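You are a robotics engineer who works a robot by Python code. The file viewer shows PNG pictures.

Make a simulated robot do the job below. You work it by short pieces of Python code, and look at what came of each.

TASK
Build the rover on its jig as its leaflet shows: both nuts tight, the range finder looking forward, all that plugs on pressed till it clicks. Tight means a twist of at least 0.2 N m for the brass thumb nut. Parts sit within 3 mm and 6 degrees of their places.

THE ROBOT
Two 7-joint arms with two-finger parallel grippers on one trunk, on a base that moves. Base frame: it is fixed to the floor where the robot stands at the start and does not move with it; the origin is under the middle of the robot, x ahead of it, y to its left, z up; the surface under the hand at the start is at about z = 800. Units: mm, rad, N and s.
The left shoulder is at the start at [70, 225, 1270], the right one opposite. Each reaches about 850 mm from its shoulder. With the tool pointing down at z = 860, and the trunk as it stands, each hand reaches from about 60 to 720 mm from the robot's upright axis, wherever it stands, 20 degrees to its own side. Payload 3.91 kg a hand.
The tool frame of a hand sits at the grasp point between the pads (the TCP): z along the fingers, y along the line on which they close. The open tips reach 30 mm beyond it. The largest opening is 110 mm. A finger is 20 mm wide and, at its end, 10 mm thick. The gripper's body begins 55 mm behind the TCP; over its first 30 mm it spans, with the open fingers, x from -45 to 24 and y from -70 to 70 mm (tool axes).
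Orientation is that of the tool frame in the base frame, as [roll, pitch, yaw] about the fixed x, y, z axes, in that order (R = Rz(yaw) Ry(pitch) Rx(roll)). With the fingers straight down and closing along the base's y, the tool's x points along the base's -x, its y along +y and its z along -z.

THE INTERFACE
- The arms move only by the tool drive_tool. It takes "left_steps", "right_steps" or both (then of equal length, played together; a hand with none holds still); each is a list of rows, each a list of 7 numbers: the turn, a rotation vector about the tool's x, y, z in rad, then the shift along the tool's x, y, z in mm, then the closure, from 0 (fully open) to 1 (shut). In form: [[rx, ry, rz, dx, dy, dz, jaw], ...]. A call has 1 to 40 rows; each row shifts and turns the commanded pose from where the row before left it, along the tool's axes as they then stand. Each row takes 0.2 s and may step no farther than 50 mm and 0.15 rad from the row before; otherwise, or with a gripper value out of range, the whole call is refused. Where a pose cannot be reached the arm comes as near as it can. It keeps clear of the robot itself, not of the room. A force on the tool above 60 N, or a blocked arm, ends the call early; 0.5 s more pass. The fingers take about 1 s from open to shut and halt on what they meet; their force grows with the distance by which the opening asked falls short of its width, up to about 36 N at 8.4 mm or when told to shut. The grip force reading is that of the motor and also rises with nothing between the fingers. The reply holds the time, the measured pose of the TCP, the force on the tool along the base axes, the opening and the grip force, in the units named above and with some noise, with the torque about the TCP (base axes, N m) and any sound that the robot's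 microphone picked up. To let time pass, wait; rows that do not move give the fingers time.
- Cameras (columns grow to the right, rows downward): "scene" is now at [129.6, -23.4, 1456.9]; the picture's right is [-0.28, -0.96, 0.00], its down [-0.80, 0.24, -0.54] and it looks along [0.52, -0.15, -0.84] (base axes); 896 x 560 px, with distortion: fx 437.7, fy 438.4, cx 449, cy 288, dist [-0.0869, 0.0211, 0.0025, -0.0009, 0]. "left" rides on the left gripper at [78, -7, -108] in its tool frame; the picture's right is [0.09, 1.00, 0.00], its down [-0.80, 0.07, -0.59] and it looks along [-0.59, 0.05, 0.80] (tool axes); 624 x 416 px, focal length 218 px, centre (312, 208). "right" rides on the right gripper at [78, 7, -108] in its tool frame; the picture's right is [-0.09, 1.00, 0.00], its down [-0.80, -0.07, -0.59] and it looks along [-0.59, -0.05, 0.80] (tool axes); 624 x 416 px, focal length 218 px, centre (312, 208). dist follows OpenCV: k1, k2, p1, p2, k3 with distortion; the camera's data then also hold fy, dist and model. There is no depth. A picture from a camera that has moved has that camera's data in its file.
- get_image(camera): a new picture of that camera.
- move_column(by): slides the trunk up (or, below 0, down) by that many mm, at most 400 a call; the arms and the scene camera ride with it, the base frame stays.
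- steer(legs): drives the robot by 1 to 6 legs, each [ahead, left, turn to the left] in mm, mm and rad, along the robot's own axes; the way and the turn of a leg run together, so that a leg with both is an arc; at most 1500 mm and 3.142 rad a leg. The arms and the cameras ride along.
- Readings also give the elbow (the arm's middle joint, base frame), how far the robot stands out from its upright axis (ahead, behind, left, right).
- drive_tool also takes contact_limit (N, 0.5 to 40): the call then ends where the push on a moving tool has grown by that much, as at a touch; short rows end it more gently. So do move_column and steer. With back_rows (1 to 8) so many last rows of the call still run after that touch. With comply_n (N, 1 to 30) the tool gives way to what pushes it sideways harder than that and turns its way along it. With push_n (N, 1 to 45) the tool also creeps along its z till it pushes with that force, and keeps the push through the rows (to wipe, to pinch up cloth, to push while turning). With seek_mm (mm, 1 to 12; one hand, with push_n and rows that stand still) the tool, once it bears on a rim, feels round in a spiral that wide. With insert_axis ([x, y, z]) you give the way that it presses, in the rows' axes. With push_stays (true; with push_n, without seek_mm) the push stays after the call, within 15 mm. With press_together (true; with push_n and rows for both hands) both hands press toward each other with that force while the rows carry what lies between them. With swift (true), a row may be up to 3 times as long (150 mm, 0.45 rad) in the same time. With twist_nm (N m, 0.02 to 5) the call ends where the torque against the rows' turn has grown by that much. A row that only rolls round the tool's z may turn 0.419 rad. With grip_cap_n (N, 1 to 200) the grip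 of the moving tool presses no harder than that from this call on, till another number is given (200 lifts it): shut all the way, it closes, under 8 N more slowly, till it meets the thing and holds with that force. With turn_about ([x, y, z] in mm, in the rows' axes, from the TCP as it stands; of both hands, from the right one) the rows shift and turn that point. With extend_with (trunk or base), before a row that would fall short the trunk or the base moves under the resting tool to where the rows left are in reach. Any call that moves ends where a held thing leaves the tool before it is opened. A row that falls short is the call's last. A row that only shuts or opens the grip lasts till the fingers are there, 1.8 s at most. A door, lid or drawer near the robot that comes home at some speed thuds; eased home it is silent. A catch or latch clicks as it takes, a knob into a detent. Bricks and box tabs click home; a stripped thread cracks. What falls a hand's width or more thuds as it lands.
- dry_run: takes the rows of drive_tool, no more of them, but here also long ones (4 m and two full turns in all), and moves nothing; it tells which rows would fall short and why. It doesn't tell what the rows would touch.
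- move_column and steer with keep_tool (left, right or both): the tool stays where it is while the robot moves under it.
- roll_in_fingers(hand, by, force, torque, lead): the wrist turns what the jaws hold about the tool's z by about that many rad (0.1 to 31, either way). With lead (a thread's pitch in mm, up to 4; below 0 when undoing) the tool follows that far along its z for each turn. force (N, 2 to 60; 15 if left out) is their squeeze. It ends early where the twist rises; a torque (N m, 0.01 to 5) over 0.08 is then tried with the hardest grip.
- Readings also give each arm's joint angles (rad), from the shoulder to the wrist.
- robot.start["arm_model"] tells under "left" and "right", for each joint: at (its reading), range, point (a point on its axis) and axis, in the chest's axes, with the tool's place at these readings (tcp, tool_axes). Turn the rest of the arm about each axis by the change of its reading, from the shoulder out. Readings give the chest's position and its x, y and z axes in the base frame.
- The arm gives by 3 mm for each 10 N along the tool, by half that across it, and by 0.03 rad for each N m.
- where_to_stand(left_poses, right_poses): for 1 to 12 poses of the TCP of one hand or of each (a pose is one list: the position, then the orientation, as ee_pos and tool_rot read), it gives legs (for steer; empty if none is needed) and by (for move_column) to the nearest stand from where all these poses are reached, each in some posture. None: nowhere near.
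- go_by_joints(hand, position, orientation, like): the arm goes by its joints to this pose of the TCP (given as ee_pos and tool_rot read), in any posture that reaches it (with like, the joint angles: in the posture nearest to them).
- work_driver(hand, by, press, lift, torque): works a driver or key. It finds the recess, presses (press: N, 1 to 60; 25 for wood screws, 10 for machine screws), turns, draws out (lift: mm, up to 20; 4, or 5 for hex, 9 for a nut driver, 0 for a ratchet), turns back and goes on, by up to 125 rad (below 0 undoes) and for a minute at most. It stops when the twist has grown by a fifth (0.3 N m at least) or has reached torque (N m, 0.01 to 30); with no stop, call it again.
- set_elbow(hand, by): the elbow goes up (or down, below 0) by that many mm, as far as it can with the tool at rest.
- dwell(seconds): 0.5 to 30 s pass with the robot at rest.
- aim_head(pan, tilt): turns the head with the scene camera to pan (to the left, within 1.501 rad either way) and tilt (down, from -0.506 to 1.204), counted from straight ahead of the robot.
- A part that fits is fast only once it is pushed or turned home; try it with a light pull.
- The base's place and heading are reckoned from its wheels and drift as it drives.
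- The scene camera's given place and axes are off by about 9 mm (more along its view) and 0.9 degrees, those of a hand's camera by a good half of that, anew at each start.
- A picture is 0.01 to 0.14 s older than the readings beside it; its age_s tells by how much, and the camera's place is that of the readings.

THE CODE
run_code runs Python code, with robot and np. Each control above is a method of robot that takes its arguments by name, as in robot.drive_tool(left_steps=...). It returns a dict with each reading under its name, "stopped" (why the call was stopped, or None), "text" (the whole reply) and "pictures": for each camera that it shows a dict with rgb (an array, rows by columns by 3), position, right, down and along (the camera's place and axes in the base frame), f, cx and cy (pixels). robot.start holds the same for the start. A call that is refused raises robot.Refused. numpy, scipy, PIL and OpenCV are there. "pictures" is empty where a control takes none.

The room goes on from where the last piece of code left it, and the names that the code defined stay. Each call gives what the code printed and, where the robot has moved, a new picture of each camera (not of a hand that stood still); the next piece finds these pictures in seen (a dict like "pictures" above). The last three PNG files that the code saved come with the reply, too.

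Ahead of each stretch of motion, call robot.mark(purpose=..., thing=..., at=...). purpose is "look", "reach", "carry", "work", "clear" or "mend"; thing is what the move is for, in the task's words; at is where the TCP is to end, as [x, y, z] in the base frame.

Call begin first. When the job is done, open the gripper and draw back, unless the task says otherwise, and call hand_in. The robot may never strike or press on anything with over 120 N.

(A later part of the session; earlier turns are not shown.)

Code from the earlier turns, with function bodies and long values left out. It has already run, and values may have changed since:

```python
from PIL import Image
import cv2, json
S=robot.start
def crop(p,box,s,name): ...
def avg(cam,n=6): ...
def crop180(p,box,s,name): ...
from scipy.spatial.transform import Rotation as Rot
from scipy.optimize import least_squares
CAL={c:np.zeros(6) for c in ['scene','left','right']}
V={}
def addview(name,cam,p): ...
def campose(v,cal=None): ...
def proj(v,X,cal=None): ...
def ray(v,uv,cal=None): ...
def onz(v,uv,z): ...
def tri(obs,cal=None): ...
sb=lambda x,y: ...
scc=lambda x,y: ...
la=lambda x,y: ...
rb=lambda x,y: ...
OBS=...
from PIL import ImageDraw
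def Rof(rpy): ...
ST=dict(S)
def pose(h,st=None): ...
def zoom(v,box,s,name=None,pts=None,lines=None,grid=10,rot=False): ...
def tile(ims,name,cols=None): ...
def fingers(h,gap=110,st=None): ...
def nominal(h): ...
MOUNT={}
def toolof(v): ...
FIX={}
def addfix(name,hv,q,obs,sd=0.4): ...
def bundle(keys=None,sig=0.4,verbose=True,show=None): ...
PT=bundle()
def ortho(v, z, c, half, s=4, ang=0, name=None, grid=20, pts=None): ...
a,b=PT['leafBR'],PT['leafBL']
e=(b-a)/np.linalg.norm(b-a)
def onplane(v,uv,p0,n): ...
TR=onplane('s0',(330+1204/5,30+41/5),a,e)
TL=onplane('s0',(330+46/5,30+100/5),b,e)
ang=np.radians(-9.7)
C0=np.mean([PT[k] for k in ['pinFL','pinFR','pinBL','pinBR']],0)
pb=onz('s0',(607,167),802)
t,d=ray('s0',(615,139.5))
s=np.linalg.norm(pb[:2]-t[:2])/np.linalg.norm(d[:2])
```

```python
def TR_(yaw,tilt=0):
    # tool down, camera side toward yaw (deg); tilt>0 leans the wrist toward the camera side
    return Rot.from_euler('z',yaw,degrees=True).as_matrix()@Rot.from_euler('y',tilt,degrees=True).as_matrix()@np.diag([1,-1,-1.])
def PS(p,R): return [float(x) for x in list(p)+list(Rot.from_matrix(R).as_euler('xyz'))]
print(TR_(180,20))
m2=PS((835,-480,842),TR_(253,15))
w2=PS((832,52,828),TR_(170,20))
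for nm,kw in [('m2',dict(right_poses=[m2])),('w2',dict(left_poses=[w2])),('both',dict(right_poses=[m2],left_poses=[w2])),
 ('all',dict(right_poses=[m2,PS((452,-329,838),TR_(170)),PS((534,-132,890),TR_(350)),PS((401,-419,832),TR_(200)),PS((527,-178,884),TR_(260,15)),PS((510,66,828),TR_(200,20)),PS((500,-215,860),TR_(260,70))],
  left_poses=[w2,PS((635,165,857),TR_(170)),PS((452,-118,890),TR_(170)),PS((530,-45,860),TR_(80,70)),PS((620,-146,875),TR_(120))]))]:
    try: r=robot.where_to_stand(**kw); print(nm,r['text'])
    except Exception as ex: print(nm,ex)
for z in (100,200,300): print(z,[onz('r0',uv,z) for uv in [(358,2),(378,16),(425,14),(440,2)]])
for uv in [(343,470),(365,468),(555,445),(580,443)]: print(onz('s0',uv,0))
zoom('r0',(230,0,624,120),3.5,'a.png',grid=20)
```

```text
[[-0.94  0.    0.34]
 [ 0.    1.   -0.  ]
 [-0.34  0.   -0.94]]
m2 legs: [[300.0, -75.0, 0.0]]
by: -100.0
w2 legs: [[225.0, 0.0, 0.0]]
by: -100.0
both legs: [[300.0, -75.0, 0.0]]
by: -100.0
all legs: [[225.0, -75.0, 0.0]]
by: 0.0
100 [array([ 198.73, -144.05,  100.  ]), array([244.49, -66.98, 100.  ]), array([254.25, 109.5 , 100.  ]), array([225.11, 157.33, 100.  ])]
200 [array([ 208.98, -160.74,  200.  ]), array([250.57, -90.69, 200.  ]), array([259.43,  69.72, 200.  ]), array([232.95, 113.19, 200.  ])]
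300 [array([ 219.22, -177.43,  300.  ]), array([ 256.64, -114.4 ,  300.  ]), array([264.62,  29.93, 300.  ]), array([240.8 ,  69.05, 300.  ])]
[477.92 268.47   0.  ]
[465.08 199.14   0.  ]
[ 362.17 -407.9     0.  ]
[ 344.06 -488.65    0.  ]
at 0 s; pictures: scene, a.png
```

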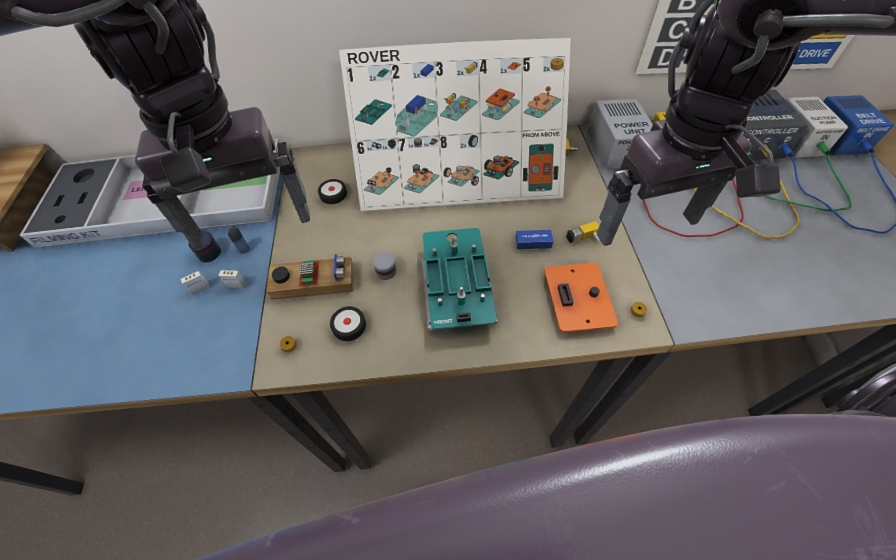

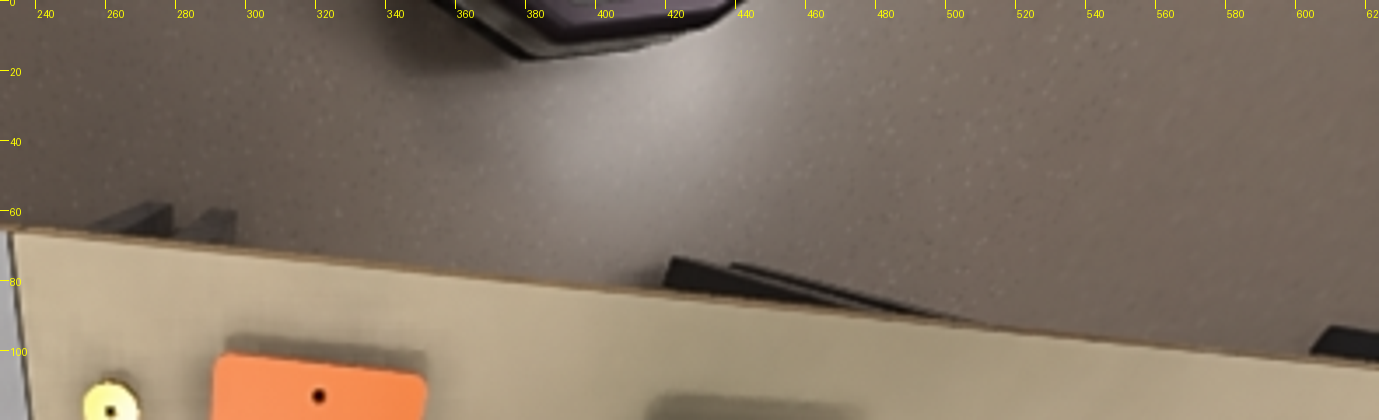

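```python
AM=S['arm_model']
def rod(a,t):
    K=np.array([[0,-a[2],a[1]],[a[2],0,-a[0]],[-a[1],a[0],0]]); return np.eye(3)+np.sin(t)*K+(1-np.cos(t))*K@K
AMn={h:dict(at=np.array(AM[h]['at']),pt=np.array(AM[h]['point']),ax=np.array([np.array(a)/np.linalg.norm(a) for a in AM[h]['axis']]),tcp=np.array(AM[h]['tcp']),Rt=np.array(AM[h]['tool_axes']).T,rg=np.array(AM[h]['range'])) for h in AM}
def fk(h,q,chest=None):
    m=AMn[h]; R=np.eye(3); t=np.zeros(3); pts=[];axs=[]
    if chest is not None: t=np.array(chest[0],float); R=np.array(chest[1],float)
    for i in range(7):
        pts.append(R@m['pt'][i]+t); axs.append(R@m['ax'][i])
        Ri=rod(m['ax'][i],q[i]-m['at'][i]); t=t+R@(m['pt'][i]-Ri@m['pt'][i]); R=R@Ri
    return R@m['tcp']+t,R@m['Rt'],np.array(pts),np.array(axs)
def chest_of(st=None):
    st=st or ST; return np.array(st['chest position']),np.array(st['chest axes']).T
def ik(h,p,R,chest,q0,wq=0.5):
    rg=AMn[h]['rg']; mid=rg.mean(1); hw=(rg[:,1]-rg[:,0])/2
    def f(q):
        a,B,_,_=fk(h,q,chest)
        return np.r_[a-p,300*Rot.from_matrix(B@R.T).as_rotvec(),wq*((q-mid)/hw)**5]
    s=least_squares(f,np.clip(q0,rg[:,0]+1e-3,rg[:,1]-1e-3),bounds=(rg[:,0],rg[:,1]),max_nfev=60)
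    return s.x,np.linalg.norm(s.fun[:6])
for h in AM: print(fk(h,S[h+'_joint angles'],chest_of())[0],S[h+'_ee_pos'])
tests={'right':[('m2',(835,-480,842),TR_(253,15)),('bat',(599,-301,842),TR_(258)),('batP',(534,-132,884),TR_(170)),('deck',(452,-329,838),TR_(170)),('deckP',(534,-132,890),TR_(350)),('nut',(401,-419,832),TR_(200)),('m2P',(527,-178,884),TR_(260,15)),('w1',(510,66,828),TR_(220,20)),('w1P',(500,-215,860),TR_(260,70))],
'left':[('w2',(825,52,828),TR_(170,25)),('cast',(635,165,857),TR_(170)),('rfP',(452,-118,890),TR_(170)),('w2P',(530,-45,860),TR_(80,65)),('castP',(620,-146,875),TR_(120))]}
for off in [(0,0,0),(150,-60,-100),(190,-70,-100),(200,-75,-50),(225,-75,0)]:
    print(off); ch=(chest_of()[0]+off,chest_of()[1])
    for h in tests:
        for nm,p,R in tests[h]:
            best=None
            yaw=np.degrees(np.arctan2(-R[0,1],R[1,1]))+180
            q0=np.array(S[h+'_joint angles']); q0[6]+=np.radians(yaw-180)*(1 if h=='left' else -1)
            q,e=ik(h,np.array(p,float),R,ch,q0)
            print('  ',h,nm,round(e,1),q,fk(h,q,ch)[2][3].round())
```

```text
[ 493.87  120.63 1124.66] [497.2, 117.4, 1122.3]
[ 387.46 -329.58 1092.99] [390.9, -331.0, 1090.4]
(0, 0, 0)
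   right m2 238.7 [-1.15  2.57  0.12  1.08 -0.06  0.62  1.34] [ 310. -386. 1355.]
   right bat 83.4 [-1.15  2.57  0.37  1.5  -0.51  0.35  1.16] [ 311. -382. 1357.]
   right batP 86.7 [-1.15  2.57  0.7   1.79 -0.74  0.18  2.9 ] [ 313. -378. 1361.]
   right deck 5.6 [-1.15  2.57  0.21  1.72 -0.42  0.21  2.77] [ 310. -385. 1355.]
   right deckP 83.7 [-1.15  2.57  0.71  1.78 -0.75  0.19 -0.24] [ 313. -377. 1361.]
   right nut 0.0 [ 0.84  1.28 -1.25  1.62 -1.18 -0.21  1.49] [ 152. -507. 1205.]
   right m2P 31.9 [-1.15  2.57  0.51  1.7  -0.42  0.31  1.31] [ 312. -380. 1359.]
   right w1 192.5 [-1.15  2.57  0.7   2.04 -0.38 -0.13  2.16] [ 313. -378. 1361.]
   right w1P 102.8 [-1.15  2.26  0.08  1.73  0.62  0.59  1.32] [ 254. -455. 1330.]
   left w2 83.5 [ 1.26 -0.2  -2.57  0.15 -0.43  0.43  2.47] [ 343.  154. 1165.]
   left cast 0.0 [ 1.41  0.06 -2.08  0.48 -1.17  0.37  1.93] [ 366.  225. 1213.]
   left rfP 0.0 [ 1.48 -0.23 -1.88  1.07 -1.28  0.05  2.72] [ 357.  139. 1237.]
   left w2P 0.0 [ 1.08  0.32 -1.63  0.92 -0.6   0.8   0.55] [ 326.  301. 1131.]
   left castP 66.9 [ 1.54 -0.4  -2.41  0.6  -0.82  0.6   1.83] [ 341.   95. 1247.]
(150, -60, -100)
   right m2 67.4 [-1.15  2.57  0.18  1.06 -0.16  0.82  1.28] [ 460. -445. 1255.]
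   right bat 0.0 [-1.05  2.45  0.63  1.91 -0.9   0.2   1.3 ] [ 435. -468. 1275.]
   right batP 67.6 [-1.15  2.57  1.02  2.01 -1.08  0.25  3.  ] [ 463. -434. 1267.]
   right deck 0.0 [-0.82  2.1   0.39  2.39 -0.98 -0.1   2.85] [ 348. -541. 1264.]
   right deckP 33.1 [-1.15  2.57  1.09  2.15 -1.11  0.15  0.13] [ 463. -434. 1268.]
   right nut 0.0 [ 0.26  1.87 -0.77  2.41 -1.02 -0.15  1.87] [ 215. -576. 1246.]
   right m2P 0.0 [-0.98  2.42  0.76  2.24 -0.74  0.12  1.58] [ 423. -472. 1290.]
   right w1 165.3 [-1.15  2.57  0.96  2.31 -0.59 -0.22  2.42] [ 463. -435. 1265.]
   right w1P 0.0 [-0.31  1.31 -0.27  2.09 -0.51  0.55  0.6 ] [ 213. -573. 1085.]
   left w2 0.0 [ 1.45  0.37 -1.71  1.09 -0.97 -0.24  2.07] [ 505.  255. 1132.]
   left cast 0.0 [ 1.83  0.75 -2.1   1.73 -1.2   0.13  2.35] [ 446.  357. 1220.]
   left rfP 51.4 [ 1.54  0.11 -1.63  1.82 -1.47  0.02  3.  ] [ 520.  179. 1160.]
   left w2P 0.0 [ 0.94  0.95 -1.41  1.9  -0.63  0.46  0.7 ] [ 377.  397. 1060.]
   left castP 0.0 [ 1.83 -0.14 -2.03  1.31 -1.15  0.37  2.  ] [ 507.  104. 1236.]
(190, -70, -100)
   right m2 36.8 [-1.15  2.57  0.17  1.1  -0.16  0.83  1.28] [ 500. -456. 1255.]
   right bat 0.0 [-1.01  2.41  0.61  2.06 -0.9   0.12  1.38] [ 465. -486. 1280.]
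   right batP 88.9 [-1.15  2.54  1.02  2.1  -1.05  0.23  3.  ] [ 499. -452. 1265.]
   right deck 0.0 [-0.81  2.04  0.37  2.51 -1.01 -0.19  2.9 ] [ 376. -560. 1253.]
   right deckP 35.7 [-1.15  2.57  1.12  2.26 -1.11  0.13  0.24] [ 503. -443. 1268.]
   right nut 0.0 [ 0.98  1.89 -1.46  2.51 -1.15 -0.26  1.8 ] [ 200. -586. 1213.]
   right m2P 0.0 [-0.97  2.42  0.78  2.37 -0.75  0.04  1.67] [ 462. -483. 1290.]
   right w1 174.6 [-1.15  2.57  0.97  2.38 -0.6  -0.25  2.46] [ 503. -445. 1266.]
   right w1P 0.0 [-0.58  0.96  0.14  2.17 -0.92  0.42  0.41] [ 183. -542. 1017.]
   left w2 0.0 [ 1.44  0.5  -1.69  1.32 -1.   -0.32  2.15] [ 530.  282. 1131.]
   left cast 0.0 [ 1.86  0.86 -2.11  1.9  -1.22  0.08  2.4 ] [ 463.  372. 1219.]
   left rfP 74.6 [ 1.47  0.18 -1.61  1.94 -1.47 -0.02  3.  ] [ 558.  190. 1140.]
   left w2P 0.0 [ 0.74  1.03 -1.24  2.03 -0.69  0.39  0.65] [ 381.  402. 1048.]
   left castP 0.0 [ 1.86 -0.08 -2.01  1.52 -1.13  0.31  2.12] [ 548.  114. 1247.]
(200, -75, -50)
   right m2 57.2 [-1.15  2.57  0.11  1.21 -0.08  0.7   1.33] [ 509. -462. 1305.]
   right bat 0.0 [-1.13  2.47  0.57  2.02 -0.79  0.03  1.39] [ 497. -478. 1307.]
   right batP 96.5 [-1.15  2.55  0.81  2.16 -0.82  0.08  3.  ] [ 511. -455. 1312.]
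   right deck 0.0 [-1.02  2.19  0.31  2.44 -0.78 -0.33  2.89] [ 433. -541. 1297.]
   right deckP 56.5 [-1.15  2.57  0.95  2.28 -0.95  0.02  0.21] [ 513. -450. 1315.]
   right nut 0.0 [-0.18  1.94 -0.72  2.44 -0.66 -0.34  1.82] [ 302. -585. 1312.]
   right m2P 0.0 [-1.11  2.49  0.71  2.32 -0.65 -0.11  1.63] [ 499. -471. 1315.]
   right w1 201.3 [-1.15  2.57  0.84  2.39 -0.48 -0.3   2.38] [ 513. -451. 1313.]
   right w1P 0.0 [-0.49  1.19 -0.25  2.08 -0.55  0.48  0.4 ] [ 233. -576. 1108.]
   left w2 0.0 [ 1.38  0.5  -1.78  1.31 -0.87 -0.33  2.13] [ 537.  276. 1165.]
   left cast 0.0 [ 1.66  0.9  -2.03  1.86 -1.19 -0.05  2.34] [ 472.  373. 1230.]
   left rfP 63.8 [ 1.28  0.21 -1.63  1.95 -1.47 -0.25  3.  ] [ 555.  193. 1132.]
   left w2P 0.0 [ 0.75  1.01 -1.39  1.94 -0.59  0.41  0.55] [ 394.  393. 1093.]
   left castP 0.0 [ 1.71 -0.07 -2.01  1.5  -1.14  0.17  2.09] [ 567.  112. 1254.]
(225, -75, 0)
   right m2 74.7 [-1.15  2.57  0.04  1.33 -0.    0.58  1.35] [ 534. -463. 1354.]
   right bat 14.2 [-1.15  2.57  0.38  2.05 -0.56 -0.05  1.43] [ 537. -457. 1357.]
   right batP 105.2 [-1.15  2.57  0.61  2.25 -0.59 -0.1   3.  ] [ 538. -454. 1360.]
   right deck 4.4 [-1.15  2.57  0.08  2.38 -0.32 -0.42  2.95] [ 534. -462. 1354.]
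   right deckP 78.8 [-1.15  2.57  0.78  2.32 -0.79 -0.09  0.17] [ 538. -452. 1362.]
   right nut 0.0 [-0.26  1.79 -0.82  2.35 -0.54 -0.47  1.65] [ 321. -596. 1316.]
   right m2P 15.7 [-1.15  2.57  0.53  2.33 -0.44 -0.22  1.57] [ 537. -455. 1359.]
   right w1 229.4 [-1.15  2.57  0.73  2.41 -0.39 -0.34  2.32] [ 538. -452. 1362.]
   right w1P 0.0 [-0.47  1.11 -0.37  1.97 -0.56  0.49  0.24] [ 248. -565. 1136.]
   left w2 0.0 [ 1.25  0.52 -1.75  1.32 -0.78 -0.42  2.07] [ 551.  282. 1181.]
   left cast 0.0 [ 1.44  0.93 -1.92  1.86 -1.15 -0.2   2.29] [ 487.  380. 1238.]
   left rfP 54.4 [ 1.06  0.21 -1.64  1.93 -1.47 -0.49  3.  ] [ 554.  193. 1123.]
   left w2P 0.0 [ 0.67  0.97 -1.46  1.86 -0.53  0.4   0.44] [ 413.  386. 1125.]
   left castP 0.0 [ 1.56 -0.06 -2.    1.49 -1.14  0.02  2.08] [ 593.  113. 1257.]
at 0 s; pictures: none, as the robot has not moved
```

```python
def ikn(h,p,R,ch,wq=0.5):
    best=None
    for q7 in (-2,0,2):
        q,e=ik(h,np.array(p,float),R,ch,np.array([1.4,0.6,-1.8,1.4,-1.0,0,q7]),wq)
        if best is None or e<best[1]-0.05: best=(q,e)
    return best
for off in [(0,0,0),(190,-70,-100),(225,-75,-60),(225,-75,0)]:
    print(off); ch=(chest_of()[0]+off,chest_of()[1])
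    for h in tests:
        for nm,p,R in tests[h]:
            q,e=ikn(h,p,R,ch); q2,e2=ikn(h,np.array(p)+[0,0,80],R,ch)
            print('  ',h,nm,round(e,1),q,fk(h,q,ch)[2][3].round(),'| up',round(e2,1),q2)
```

```text
(0, 0, 0)
   right m2 161.2 [ 1.29  0.38 -2.57  0.11 -0.23  0.95  1.13] [ 337. -326. 1176.] | up 145.4 [ 1.4   0.39 -2.57  0.11 -0.34  1.04  1.06]
   right bat 0.0 [ 1.22  0.5  -1.41  0.7  -1.32 -0.19  0.37] [ 327. -351. 1178.] | up 0.0 [ 1.54  0.59 -1.85  0.98 -1.31  0.14  0.63]
   right batP 0.0 [ 1.44  0.43 -1.77  1.3  -1.29 -0.05  2.62] [ 348. -333. 1229.] | up 0.0 [ 1.76  0.43 -2.    1.46 -1.24  0.21  2.77]
   right deck 0.0 [ 0.94  1.02 -1.26  1.56 -1.32 -0.31  2.19] [ 214. -471. 1173.] | up 0.0 [ 1.55  1.1  -1.83  1.74 -1.3  -0.06  2.38]
   right deckP 0.0 [ 1.5   0.43 -1.86  1.33 -1.25  0.02 -0.48] [ 351. -331. 1246.] | up 0.0 [ 1.8   0.42 -2.04  1.47 -1.22  0.24 -0.35]
   right nut 0.0 [ 1.18  1.29 -1.68  1.64 -1.09 -0.14  1.54] [ 164. -508. 1229.] | up 0.0 [ 1.62  1.37 -1.94  1.79 -1.26 -0.06  1.62]
   right m2P 0.0 [ 1.15  0.74 -1.35  1.42 -1.26 -0.11  0.77] [ 287. -412. 1177.] | up 0.0 [ 1.56  0.79 -1.72  1.58 -1.2   0.14  0.98]
   right w1 0.0 [ 0.88  0.17 -1.22  1.25 -1.04 -0.74  1.5 ] [ 304. -256. 1084.] | up 0.0 [ 1.22  0.2  -1.47  1.41 -1.19 -0.49  1.91]
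   right w1P 0.0 [ 0.62  0.91 -1.01  1.18 -0.85  0.81  0.26] [ 194. -451. 1115.] | up 0.0 [ 0.51  0.99 -0.7   1.41 -1.    0.7   0.36]
   left w2 77.2 [ 1.11 -0.2  -0.14  0.12  0.   -0.71  0.07] [ 341.  161. 1156.] | up 52.9 [ 1.22 -0.21 -0.11  0.12  0.   -0.84  0.07]
   left cast 0.0 [ 1.2   0.07 -0.84  0.25 -1.29 -0.74  1.32] [ 355.  232. 1174.] | up 0.0 [ 1.58  0.18 -1.97  0.71 -1.31  0.31  1.97]
   left rfP 0.0 [ 1.46 -0.22 -1.85  1.06 -1.3   0.03  2.7 ] [ 356.  140. 1232.] | up 0.0 [ 2.1  -0.38 -2.37  1.39 -0.62  0.64 -3.  ]
   left w2P 0.0 [ 0.99  0.26 -1.34  0.79 -0.95  0.68  0.24] [ 319.  283. 1111.] | up 0.0 [ 0.99  0.38 -1.16  1.08 -1.05  0.53  0.37]
   left castP 46.4 [ 1.   -0.4  -0.4   0.4  -0.6  -1.32  0.09] [ 310.  101. 1137.] | up 57.0 [ 1.73 -0.4  -2.41  0.69 -0.85  0.72  1.89]
(190, -70, -100)
   right m2 0.0 [ 1.55  0.46 -2.35  0.4  -1.02  0.95  0.5 ] [ 535. -417. 1151.] | up 0.0 [ 1.74  0.49 -2.41  0.49 -1.17  0.98  0.44]
   right bat 0.0 [ 1.78  0.94 -2.05  2.02 -1.24 -0.02  1.26] [ 450. -526. 1200.] | up 0.0 [ 2.15  0.9  -2.21  2.11 -1.25  0.21  1.33]
   right batP 0.0 [ 2.07  0.33 -2.15  2.18 -0.98  0.18 -2.78] [ 519. -376. 1300.] | up 0.0 [ 2.3   0.38 -2.07  2.23 -1.01  0.42 -2.75]
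   right deck 0.0 [ 1.68  1.35 -2.03  2.49 -1.33 -0.26  2.85] [ 343. -584. 1170.] | up 25.1 [ 2.12  1.32 -2.13  2.51 -1.47  0.1   2.9 ]
   right deckP 0.0 [ 1.99  0.39 -2.04  2.17 -1.11  0.15  0.33] [ 524. -392. 1277.] | up 0.0 [ 2.25  0.42 -2.    2.22 -1.1   0.41  0.37]
   right nut 0.0 [ 0.98  1.89 -1.46  2.51 -1.15 -0.26  1.8 ] [ 200. -586. 1213.] | up 29.3 [ 1.25  1.92 -1.32  2.51 -1.47  0.07  1.83]
   right m2P 0.0 [ 1.73  0.91 -1.87  2.34 -1.11 -0.05  1.58] [ 458. -520. 1196.] | up 0.0 [ 2.06  0.91 -1.89  2.41 -1.14  0.23  1.71]
   right w1 0.0 [ 1.5  -0.09 -1.82  1.83 -1.22 -0.46  2.75] [ 556. -248. 1144.] | up 0.0 [ 2.52 -0.39 -2.13  2.02 -0.43  0.1  -3.  ]
   right w1P 0.0 [ 0.12  1.55 -0.95  2.21 -0.14  0.54  0.67] [ 275. -595. 1149.] | up 0.0 [ 0.04  1.83 -0.77  2.4   0.04  0.56  0.91]
   left w2 0.0 [ 1.07  0.47 -1.09  1.27 -1.18 -0.67  1.84] [ 506.  276. 1046.] | up 0.0 [ 1.45  0.53 -1.44  1.37 -1.25 -0.38  2.14]
   left cast 0.0 [ 1.86  0.86 -2.11  1.9  -1.22  0.08  2.4 ] [ 463.  372. 1219.] | up 0.0 [ 2.16  0.84 -2.21  1.97 -1.26  0.28  2.44]
   left rfP 0.0 [ 2.13 -0.09 -1.98  2.14 -0.89  0.24 -2.69] [ 516.  110. 1321.] | up 0.0 [ 2.37  0.01 -1.87  2.19 -0.86  0.49 -2.65]
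   left w2P 0.0 [ 0.61  0.99 -1.07  2.02 -0.79  0.36  0.61] [ 371.  396. 1028.] | up 0.0 [ 0.58  1.   -0.79  2.17 -0.94  0.36  0.79]
   left castP 0.0 [ 1.86 -0.08 -2.01  1.52 -1.13  0.31  2.12] [ 548.  114. 1247.] | up 0.0 [ 2.06 -0.06 -1.96  1.57 -1.15  0.49  2.15]
(225, -75, -60)
   right m2 0.0 [ 1.44  0.65 -1.83  0.58 -1.21  0.47  0.3 ] [ 543. -467. 1171.] | up 0.0 [ 1.68  0.73 -2.02  0.79 -1.25  0.56  0.42]
   right bat 0.0 [ 1.58  0.99 -1.97  2.08 -1.23 -0.18  1.27] [ 477. -540. 1204.] | up 0.0 [ 2.01  0.97 -2.17  2.2  -1.24  0.06  1.38]
   right batP 0.0 [ 1.92  0.3  -2.13  2.22 -1.01  0.01 -2.71] [ 573. -372. 1299.] | up 0.0 [ 2.16  0.36 -2.03  2.31 -1.03  0.26 -2.65]
   right deck 0.0 [ 1.23  1.39 -1.8   2.5  -1.26 -0.48  2.78] [ 363. -592. 1181.] | up 39.0 [ 1.5   1.38 -1.73  2.51 -1.47 -0.13  2.87]
   right deckP 0.0 [ 1.83  0.36 -2.02  2.21 -1.14 -0.02  0.4 ] [ 576. -388. 1274.] | up 0.0 [ 2.13  0.38 -1.98  2.31 -1.09  0.26  0.48]
   right nut 0.0 [ 0.93  1.91 -1.69  2.5  -0.92 -0.42  1.66] [ 230. -590. 1255.] | up 36.4 [ 1.64  2.05 -1.88  2.51 -1.47 -0.16  1.68]
   right m2P 0.0 [ 1.42  0.93 -1.73  2.38 -1.17 -0.26  1.55] [ 489. -528. 1178.] | up 0.0 [ 1.88  0.92 -1.84  2.5  -1.15  0.04  1.75]
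   right w1 0.0 [ 0.12  0.05 -1.09  1.9  -0.44 -1.59  0.84] [ 340. -297.  913.] | up 0.0 [ 1.66 -0.18 -1.79  1.94 -1.26 -0.34  2.97]
   right w1P 0.0 [ 0.05  1.5  -1.04  2.18 -0.1   0.51  0.54] [ 307. -598. 1171.] | up 0.0 [ 0.2   1.74 -1.08  2.39 -0.02  0.52  0.72]
   left w2 0.0 [ 0.95  0.54 -1.09  1.4  -1.1  -0.71  1.83] [ 517.  290. 1062.] | up 0.0 [ 1.2   0.59 -1.22  1.5  -1.29 -0.57  2.1 ]
   left cast 0.0 [ 1.69  0.96 -2.02  1.97 -1.21 -0.08  2.39] [ 483.  385. 1223.] | up 0.0 [ 2.05  0.94 -2.18  2.08 -1.25  0.14  2.47]
   left rfP 0.0 [ 1.92 -0.13 -1.97  2.16 -1.01  0.06 -2.65] [ 575.   93. 1305.] | up 0.0 [ 2.22 -0.05 -1.84  2.25 -0.94  0.32 -2.57]
   left w2P 0.0 [ 0.5   1.02 -1.12  2.03 -0.72  0.33  0.5 ] [ 385.  396. 1063.] | up 0.0 [ 0.44  1.06 -0.84  2.21 -0.85  0.32  0.68]
   left castP 0.0 [ 1.75 -0.06 -2.    1.61 -1.13  0.17  2.18] [ 590.  115. 1256.] | up 0.0 [ 2.   -0.04 -1.97  1.7  -1.1   0.37  2.26]
(225, -75, 0)
   right m2 0.0 [ 1.34  0.54 -2.03  0.44 -1.    0.66  0.4 ] [ 553. -439. 1201.] | up 0.0 [ 1.48  0.68 -1.82  0.63 -1.25  0.45  0.31]
   right bat 0.0 [ 1.11  0.98 -1.59  1.93 -1.27 -0.38  1.1 ] [ 460. -538. 1188.] | up 0.0 [ 1.71  0.98 -2.05  2.11 -1.22 -0.12  1.31]
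   right batP 0.0 [ 1.74  0.26 -2.2   2.11 -0.98 -0.14 -2.79] [ 587. -363. 1309.] | up 0.0 [ 1.98  0.31 -2.11  2.25 -1.02  0.07 -2.69]
   right deck 0.0 [ 0.66  1.33 -1.41  2.33 -1.12 -0.63  2.58] [ 353. -587. 1200.] | up 5.9 [ 0.5   1.37 -0.94  2.51 -1.47 -0.45  2.8 ]
   right deckP 0.0 [ 1.57  0.37 -2.01  2.1  -1.19 -0.21  0.28] [ 581. -392. 1262.] | up 0.0 [ 1.91  0.36 -2.02  2.24 -1.12  0.05  0.43]
   right nut 0.0 [ 0.41  1.73 -1.42  2.34 -0.65 -0.5   1.6 ] [ 287. -599. 1297.] | up 2.1 [ 1.92  2.17 -2.31  2.51 -1.47 -0.47  1.61]
   right m2P 0.0 [ 1.12  0.92 -1.63  2.25 -1.12 -0.43  1.34] [ 472. -527. 1183.] | up 0.0 [ 1.59  0.92 -1.82  2.42 -1.14 -0.19  1.61]
   right w1 0.0 [ 0.29  0.1  -1.19  1.73 -0.79 -1.38  1.32] [ 389. -310.  984.] | up 0.0 [ 1.4  -0.15 -1.83  1.83 -1.27 -0.56  2.81]
   right w1P 0.0 [ 0.07  1.33 -1.1   1.99 -0.15  0.54  0.43] [ 310. -587. 1181.] | up 0.0 [ 0.08  1.56 -1.05  2.23 -0.07  0.51  0.58]
   left w2 0.0 [ 0.8   0.5  -1.04  1.29 -0.9  -0.75  1.6 ] [ 498.  278. 1088.] | up 0.0 [ 1.01  0.56 -1.12  1.43 -1.15 -0.69  1.91]
   left cast 0.0 [ 1.23  0.96 -1.65  1.84 -1.27 -0.28  2.24] [ 472.  385. 1206.] | up 0.0 [ 1.77  0.96 -2.06  2.01 -1.23 -0.03  2.41]
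   left rfP 0.0 [ 1.7  -0.15 -2.07  2.05 -1.04 -0.11 -2.75] [ 588.   88. 1299.] | up 0.0 [ 2.   -0.12 -1.94  2.19 -0.99  0.12 -2.62]
   left w2P 0.0 [ 0.49  0.94 -1.22  1.85 -0.67  0.36  0.36] [ 391.  381. 1103.] | up 0.0 [ 0.49  1.04 -1.06  2.08 -0.74  0.33  0.54]
   left castP 0.0 [ 1.49 -0.04 -1.92  1.47 -1.22 -0.05  2.04] [ 593.  120. 1239.] | up 0.0 [ 1.77 -0.03 -1.95  1.62 -1.18  0.18  2.18]
at 0 s; pictures: none, as the robot has not moved
```

```python
from scipy.spatial.transform import Slerp
JAW={'left':0.,'right':0.}
LOG=[]
def jaw(g): return float(np.clip(1-g/110,0,1))
def snap(cam,name=None,n=3):
    p,_=avg(cam,n); return addview(name or '_'+cam,cam,p)
def cur(h):
    p=robot.get_image(camera=h)['pictures'][h]; p=dict(p); p['cam']=h; return toolof(p)
def path(p0,R0,j0,wps,vmax=40,wmax=0.13,blend=25,acc=14,vend=None):
    # wps: (pos,R or None,gap or None); rounded corners, eased speed
    P=[np.array(p0,float)];Rs=[R0];J=[j0]
    for w in wps:
        P.append(np.array(w[0],float)); Rs.append(Rs[-1] if len(w)<2 or w[1] is None else w[1]); J.append(J[-1] if len(w)<3 or w[2] is None else jaw(w[2]))
    k=vmax/wmax
    L=[max(np.linalg.norm(P[i+1]-P[i]),k*Rot.from_matrix(Rs[i].T@Rs[i+1]).magnitude(),1e-2) for i in range(len(P)-1)]
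    s=np.r_[0,np.cumsum(L)]; T=s[-1]; P=np.array(P); sl=Slerp(s,Rot.from_matrix(np.array(Rs)))
    lin=lambda x:np.array([np.interp(x,s,P[:,i]) for i in range(3)])
    def pos(x):
        for i in range(1,len(s)-1):
            b=min(blend,L[i-1]/2,L[i]/2)
            if abs(x-s[i])<b:
                t=(x-s[i]+b)/(2*b); return (1-t)**2*lin(s[i]-b)+2*t*(1-t)*P[i]+t*t*lin(s[i]+b)
        return lin(x)
    n=1
    while True:
        i=np.arange(n); v=np.minimum(vmax,np.minimum(acc*(i+.7),acc*(n-i-.3)))
        if v.sum()>=T: break
        n+=1
    xs=np.minimum(np.cumsum(v)*T/v.sum(),T)
    return [(pos(x),sl(x).as_matrix(),float(np.interp(x,s,J))) for x in xs]
def rows_of(p0,R0,pts):
    rows=[]
    for p,R,j in pts:
        rows.append([float(x) for x in list(Rot.from_matrix(R0.T@R).as_rotvec())+list(R0.T@(p-p0))+[j]]); p0,R0=p,R
    return rows
def report(r,h):
    global ST
    ST={**ST,**{k:v for k,v in r.items() if k!='pictures'}}
    p,R=cur(h); LOG.append((h,p,R,r.get(h+'_ee_pos'),r.get(h+'_tool_rot'),r.get(h+'_joint angles')))
    extra=[l for l in r['text'].split('\n') if not l.startswith(('left_','right_','t:','trunk travel','robot x','stands out','chest','head pan'))]
    print('t',r.get('t'),'stop',r['stopped'],'| tcp',p.round(1),'rpy',np.degrees(Rot.from_matrix(R).as_euler('xyz')).round(1),'read',r.get(h+'_ee_pos'),'F',r.get(h+'_wrist_force'),'T',r.get(h+'_ft_torque'),'gap',r.get(h+'_finger_gap'),r.get(h+'_grasp_force'),'q',r.get(h+'_joint angles'),extra)
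    return r
def mv(h,wps,dry=False,vmax=40,wmax=0.13,blend=25,acc=14,pre=[],post=[],**kw):
    p0,R0=cur(h); rows=pre+rows_of(p0,R0,path(p0,R0,pre[-1][6] if pre else JAW[h],wps,vmax,wmax,blend,acc))+post
    if dry:
        r=robot.dry_run(**{h+'_steps':rows}); print(len(rows),r['text']); return r
    r=robot.drive_tool(**{h+'_steps':rows},**kw); JAW[h]=rows[-1][6]; return report(r,h)
def still(h,n=1,g=None,**kw):
    if g is not None: JAW[h]=jaw(g)
    return report(robot.drive_tool(**{h+'_steps':[[0,0,0,0,0,0,JAW[h]]]*n},**kw),h)
mv('right',[((595,-303,940),TR_(257),55),((595,-303,840),)],dry=True)
q0=np.array(S['right_joint angles']); q1,e=ikn('right',(590,-303,950),TR_(257),chest_of()); print(q1,e)
for t in np.linspace(0,1,11):
    p,R,pts,_=fk('right',q0+(q1-q0)*t,chest_of()); print(p.round(),R[:,2],pts[3].round())
```

```text
16 right hand would fall short: row 11, 12, 13, 14, 15, 16 (row 11: joint 1, 2 at its end (1 is at the shoulder); short by 8.0 mm and 0.035 rad; another posture of the arm reaches the last pose; with extend_with the robot looks for a place from which the rows are in reach)
[ 1.7   0.62 -2.04  1.12 -1.25  0.26  0.75] 0.01221209185547974
[ 387. -330. 1093.] [ 0.  0. -1.] [ 143. -481. 1409.]
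[ 394. -378. 1085.] [ 0.05  0.11 -0.99] [ 108. -503. 1378.]
[ 397. -407. 1059.] [ 0.09  0.23 -0.97] [  87. -518. 1336.]
[ 403. -412. 1023.] [ 0.11  0.34 -0.93] [  85. -525. 1291.]
[ 415. -394.  982.] [ 0.1   0.44 -0.89] [ 100. -524. 1249.]
[ 433. -361.  946.] [ 0.07  0.51 -0.86] [ 130. -515. 1216.]
[ 454. -321.  919.] [ 0.    0.54 -0.84] [ 171. -499. 1198.]
[ 477. -286.  902.] [-0.06  0.5  -0.86] [ 217. -477. 1197.]
[ 505. -269.  897.] [-0.1   0.39 -0.91] [ 262. -450. 1214.]
[ 542. -274.  910.] [-0.08  0.22 -0.97] [ 299. -418. 1247.]
[ 590. -303.  950.] [-0. -0. -1.] [ 324. -384. 1293.]
at 0 s; pictures: scene
```

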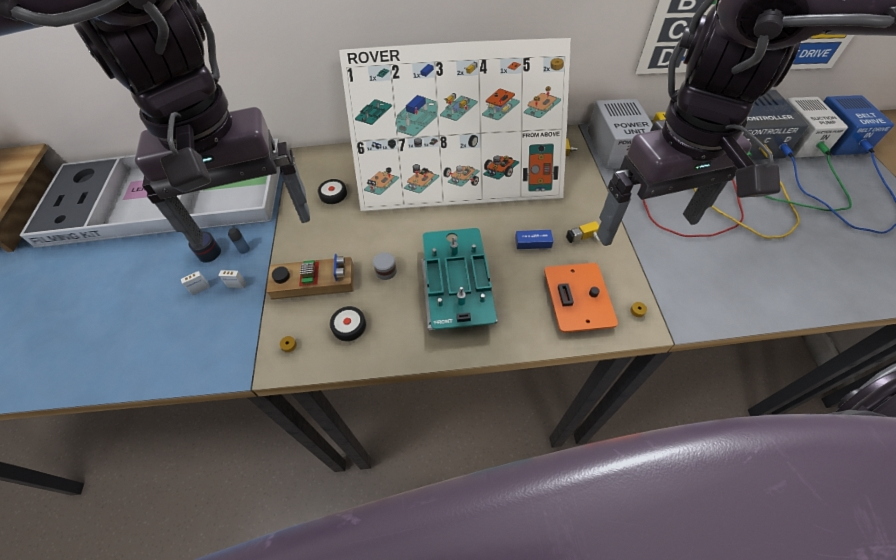

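```python
robot.mark(purpose='reach',thing='battery',at=[594,-303,840])
tg=PS((575,-300,975),TR_(257)); q1,e=ikn('right',tg[:3],TR_(257),chest_of())
r=robot.go_by_joints(hand='right',position=tg[:3],orientation=tg[3:],like=[float(x) for x in q1]); print(r['text']); report(r,'right')
snap('right','r1'); snap('scene','s1')
print(V['s1']['position'],V['s1']['along'])
zoom('r1',(0,0,624,416),2.5,'a.png',pts=[PT[k] for k in PT if k not in FIX],grid=50)
```

```text
t: 5.5
left_ee_pos: [497.1, 117.6, 1122.3]
left_tool_rot: [3.141, -0.001, 3.141]
left_wrist_force: [0.7, 0.5, -0.3]
left_ft_torque: [-0.03, 0.0, 0.04]
left_finger_gap: 110.0
left_grasp_force: 0.0
left_joint angles: [2.094, 0.482, -1.899, 1.656, -1.463, 0.449, 2.693]
left_elbow: [314.3, 347.9, 1403.1]
right_ee_pos: [576.0, -299.4, 974.6]
right_tool_rot: [3.14, -0.001, -1.796]
right_wrist_force: [-0.1, -0.6, 0.1]
right_ft_torque: [-0.01, -0.02, -0.01]
right_finger_gap: 110.0
right_grasp_force: 0.0
right_joint angles: [1.843, 0.667, -2.157, 1.3, -1.222, 0.311, 0.855]
right_elbow: [310.2, -396.3, 1326.4]
trunk travel left (down, up): [-765.0, 175.0]
robot x, y, heading: [0.8, 1.7, 0.001]
stands out: [646.0, 265.0, 420.0, 477.0]
chest position: [6.0, -2.1, 1269.9]
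chest axes: [[1.0, 0.0, -0.0048], [0.0, 1.0, 0.0007], [0.0048, -0.0007, 1.0]]
head pan, tilt: [-0.288, 0.991]
t 5.5 stop None | tcp [ 576.2 -300.1  975.7] rpy [-180.    -0.1 -103.1] read [576.0, -299.4, 974.6] F [-0.1, -0.6, 0.1] T [-0.01, -0.02, -0.01] gap 110.0 0.0 q [1.843, 0.667, -2.157, 1.3, -1.222, 0.311, 0.855] []
[ 131.   -23.  1456.7] [ 0.52 -0.15 -0.84]
at 6 s; pictures: scene, right, a.png
```

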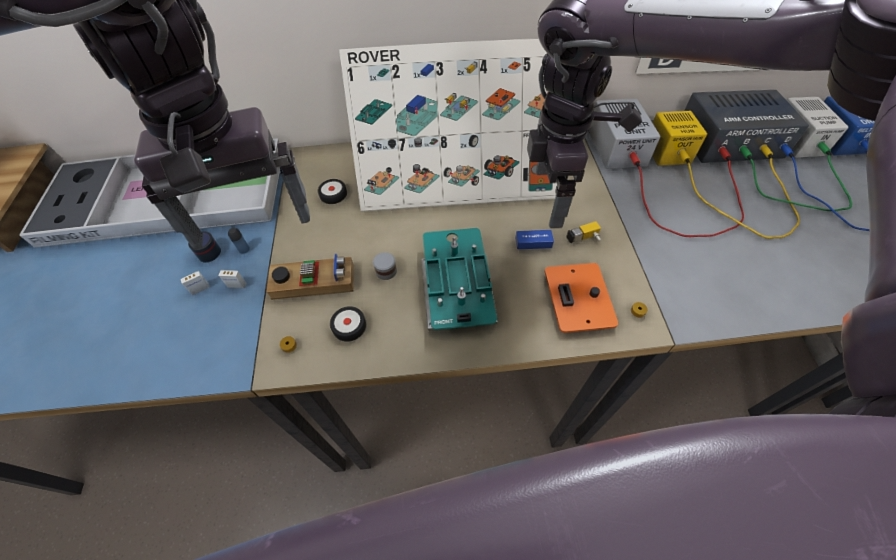

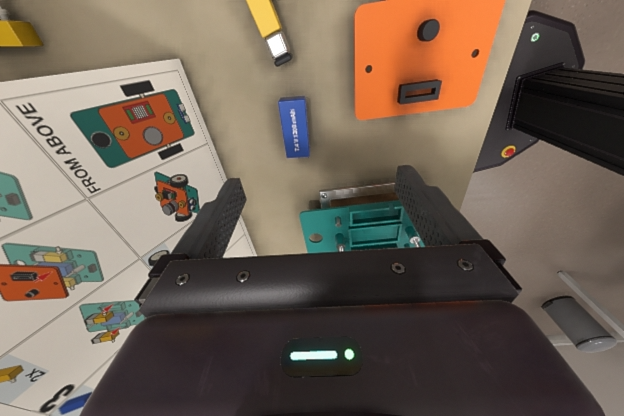

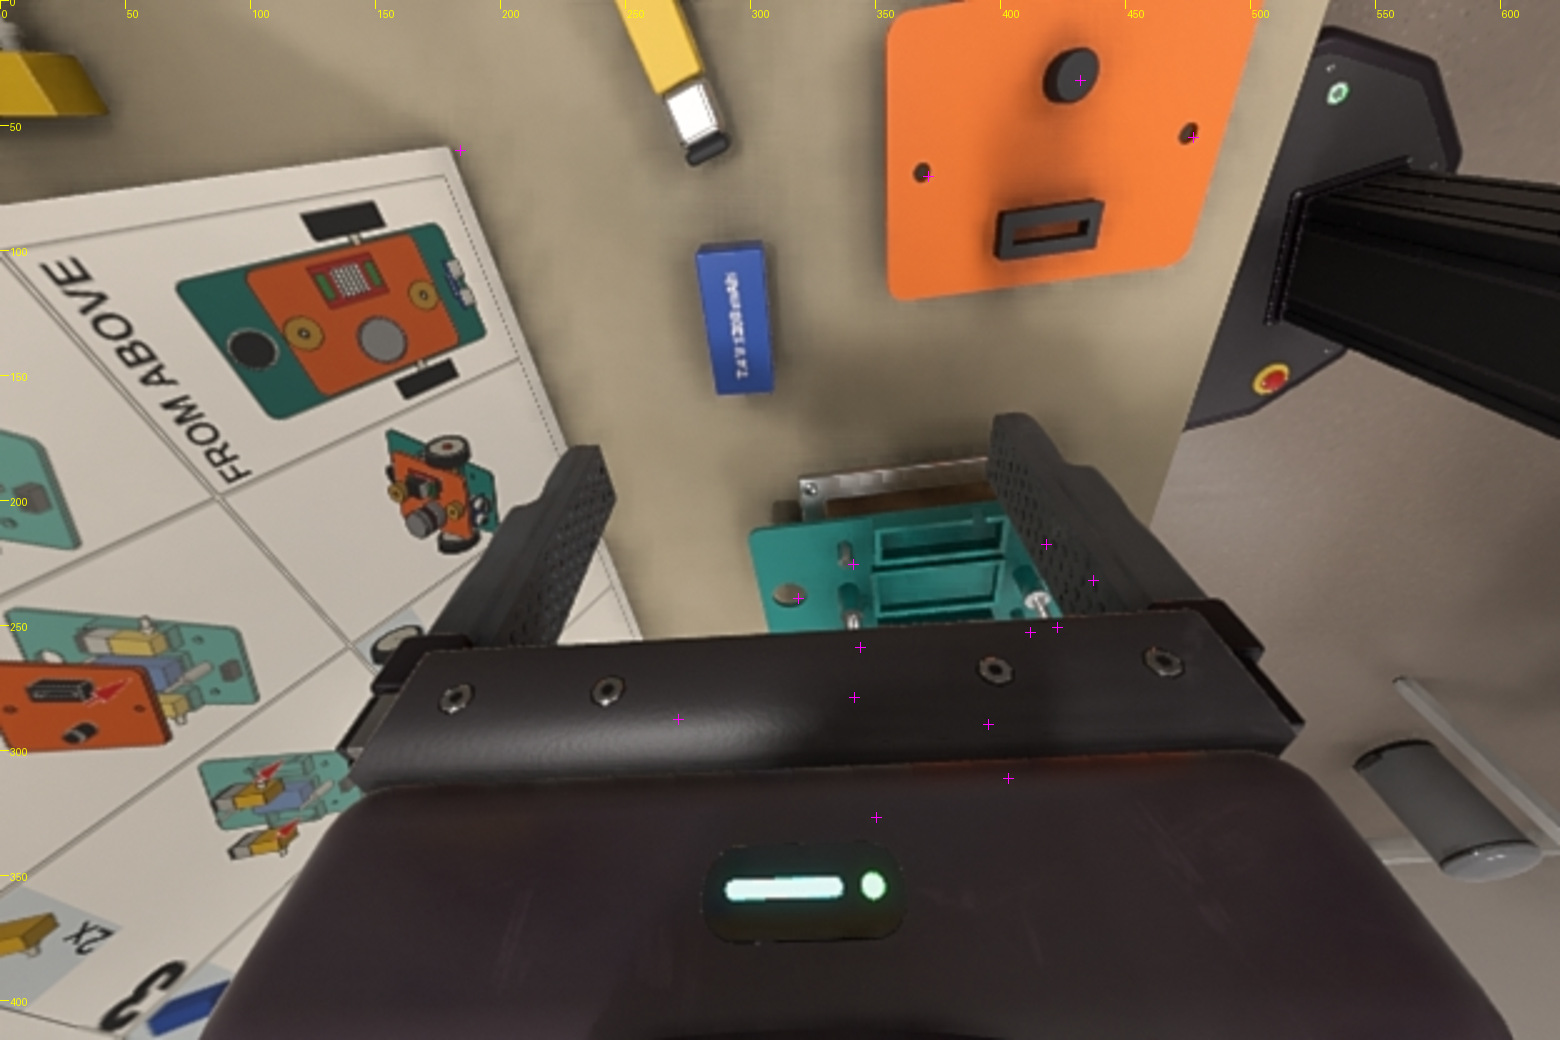

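```python
snap('left','l1'); print(toolof('l1')[0],toolof('l0')[0],V['l1']['along'].tolist(),V['l0']['along'].tolist())
print(V['s1']['along'].tolist(),V['s0']['along'].tolist(),V['s1']['right'].tolist())
g=lambda v:cv2.cvtColor(V[v]['rgb'],cv2.COLOR_RGB2GRAY).astype(np.float32)
print(cv2.phaseCorrelate(g('s0')[230:380,260:520],g('s1')[230:380,260:520]), proj('s1',PT['sock'])-proj('s0',PT['sock']))
print(cv2.phaseCorrelate(g('l0')[20:150,100:360],g('l1')[20:150,100:360]), proj('l1',PT['sock'])-proj('l0',PT['sock']))
tile([zoom('r1',(255,85,335,165),9),zoom('r1',(355,15,435,95),9),zoom('r1',(420,15,500,95),9),zoom('r1',(295,180,375,260),9)],'a.png',2)
tile([zoom('r1',(110,50,200,150),7),zoom('r0',(305,180,365,230),12),zoom('l0',(55,105,115,155),12),zoom('s0',(505,215,565,265),12)],'b.png',2)
```

```text
[ 498.52  118.52 1123.18] [ 498.62  118.34 1123.15] [0.5908, 0.0565, -0.8048] [0.5916, 0.0559, -0.8043]
[0.5213, -0.1547, -0.8392] [0.5221, -0.1545, -0.8388] [-0.2836, -0.959, 0.0006]
((0.1330213365144175, 0.1640551374384529), 0.980815520675094) [0.31 0.26]
((-0.31285579675466124, 0.6339580511333196), 0.9351983569319192) [-0.25  0.3 ]
at 6 s; pictures: a.png, b.png
```

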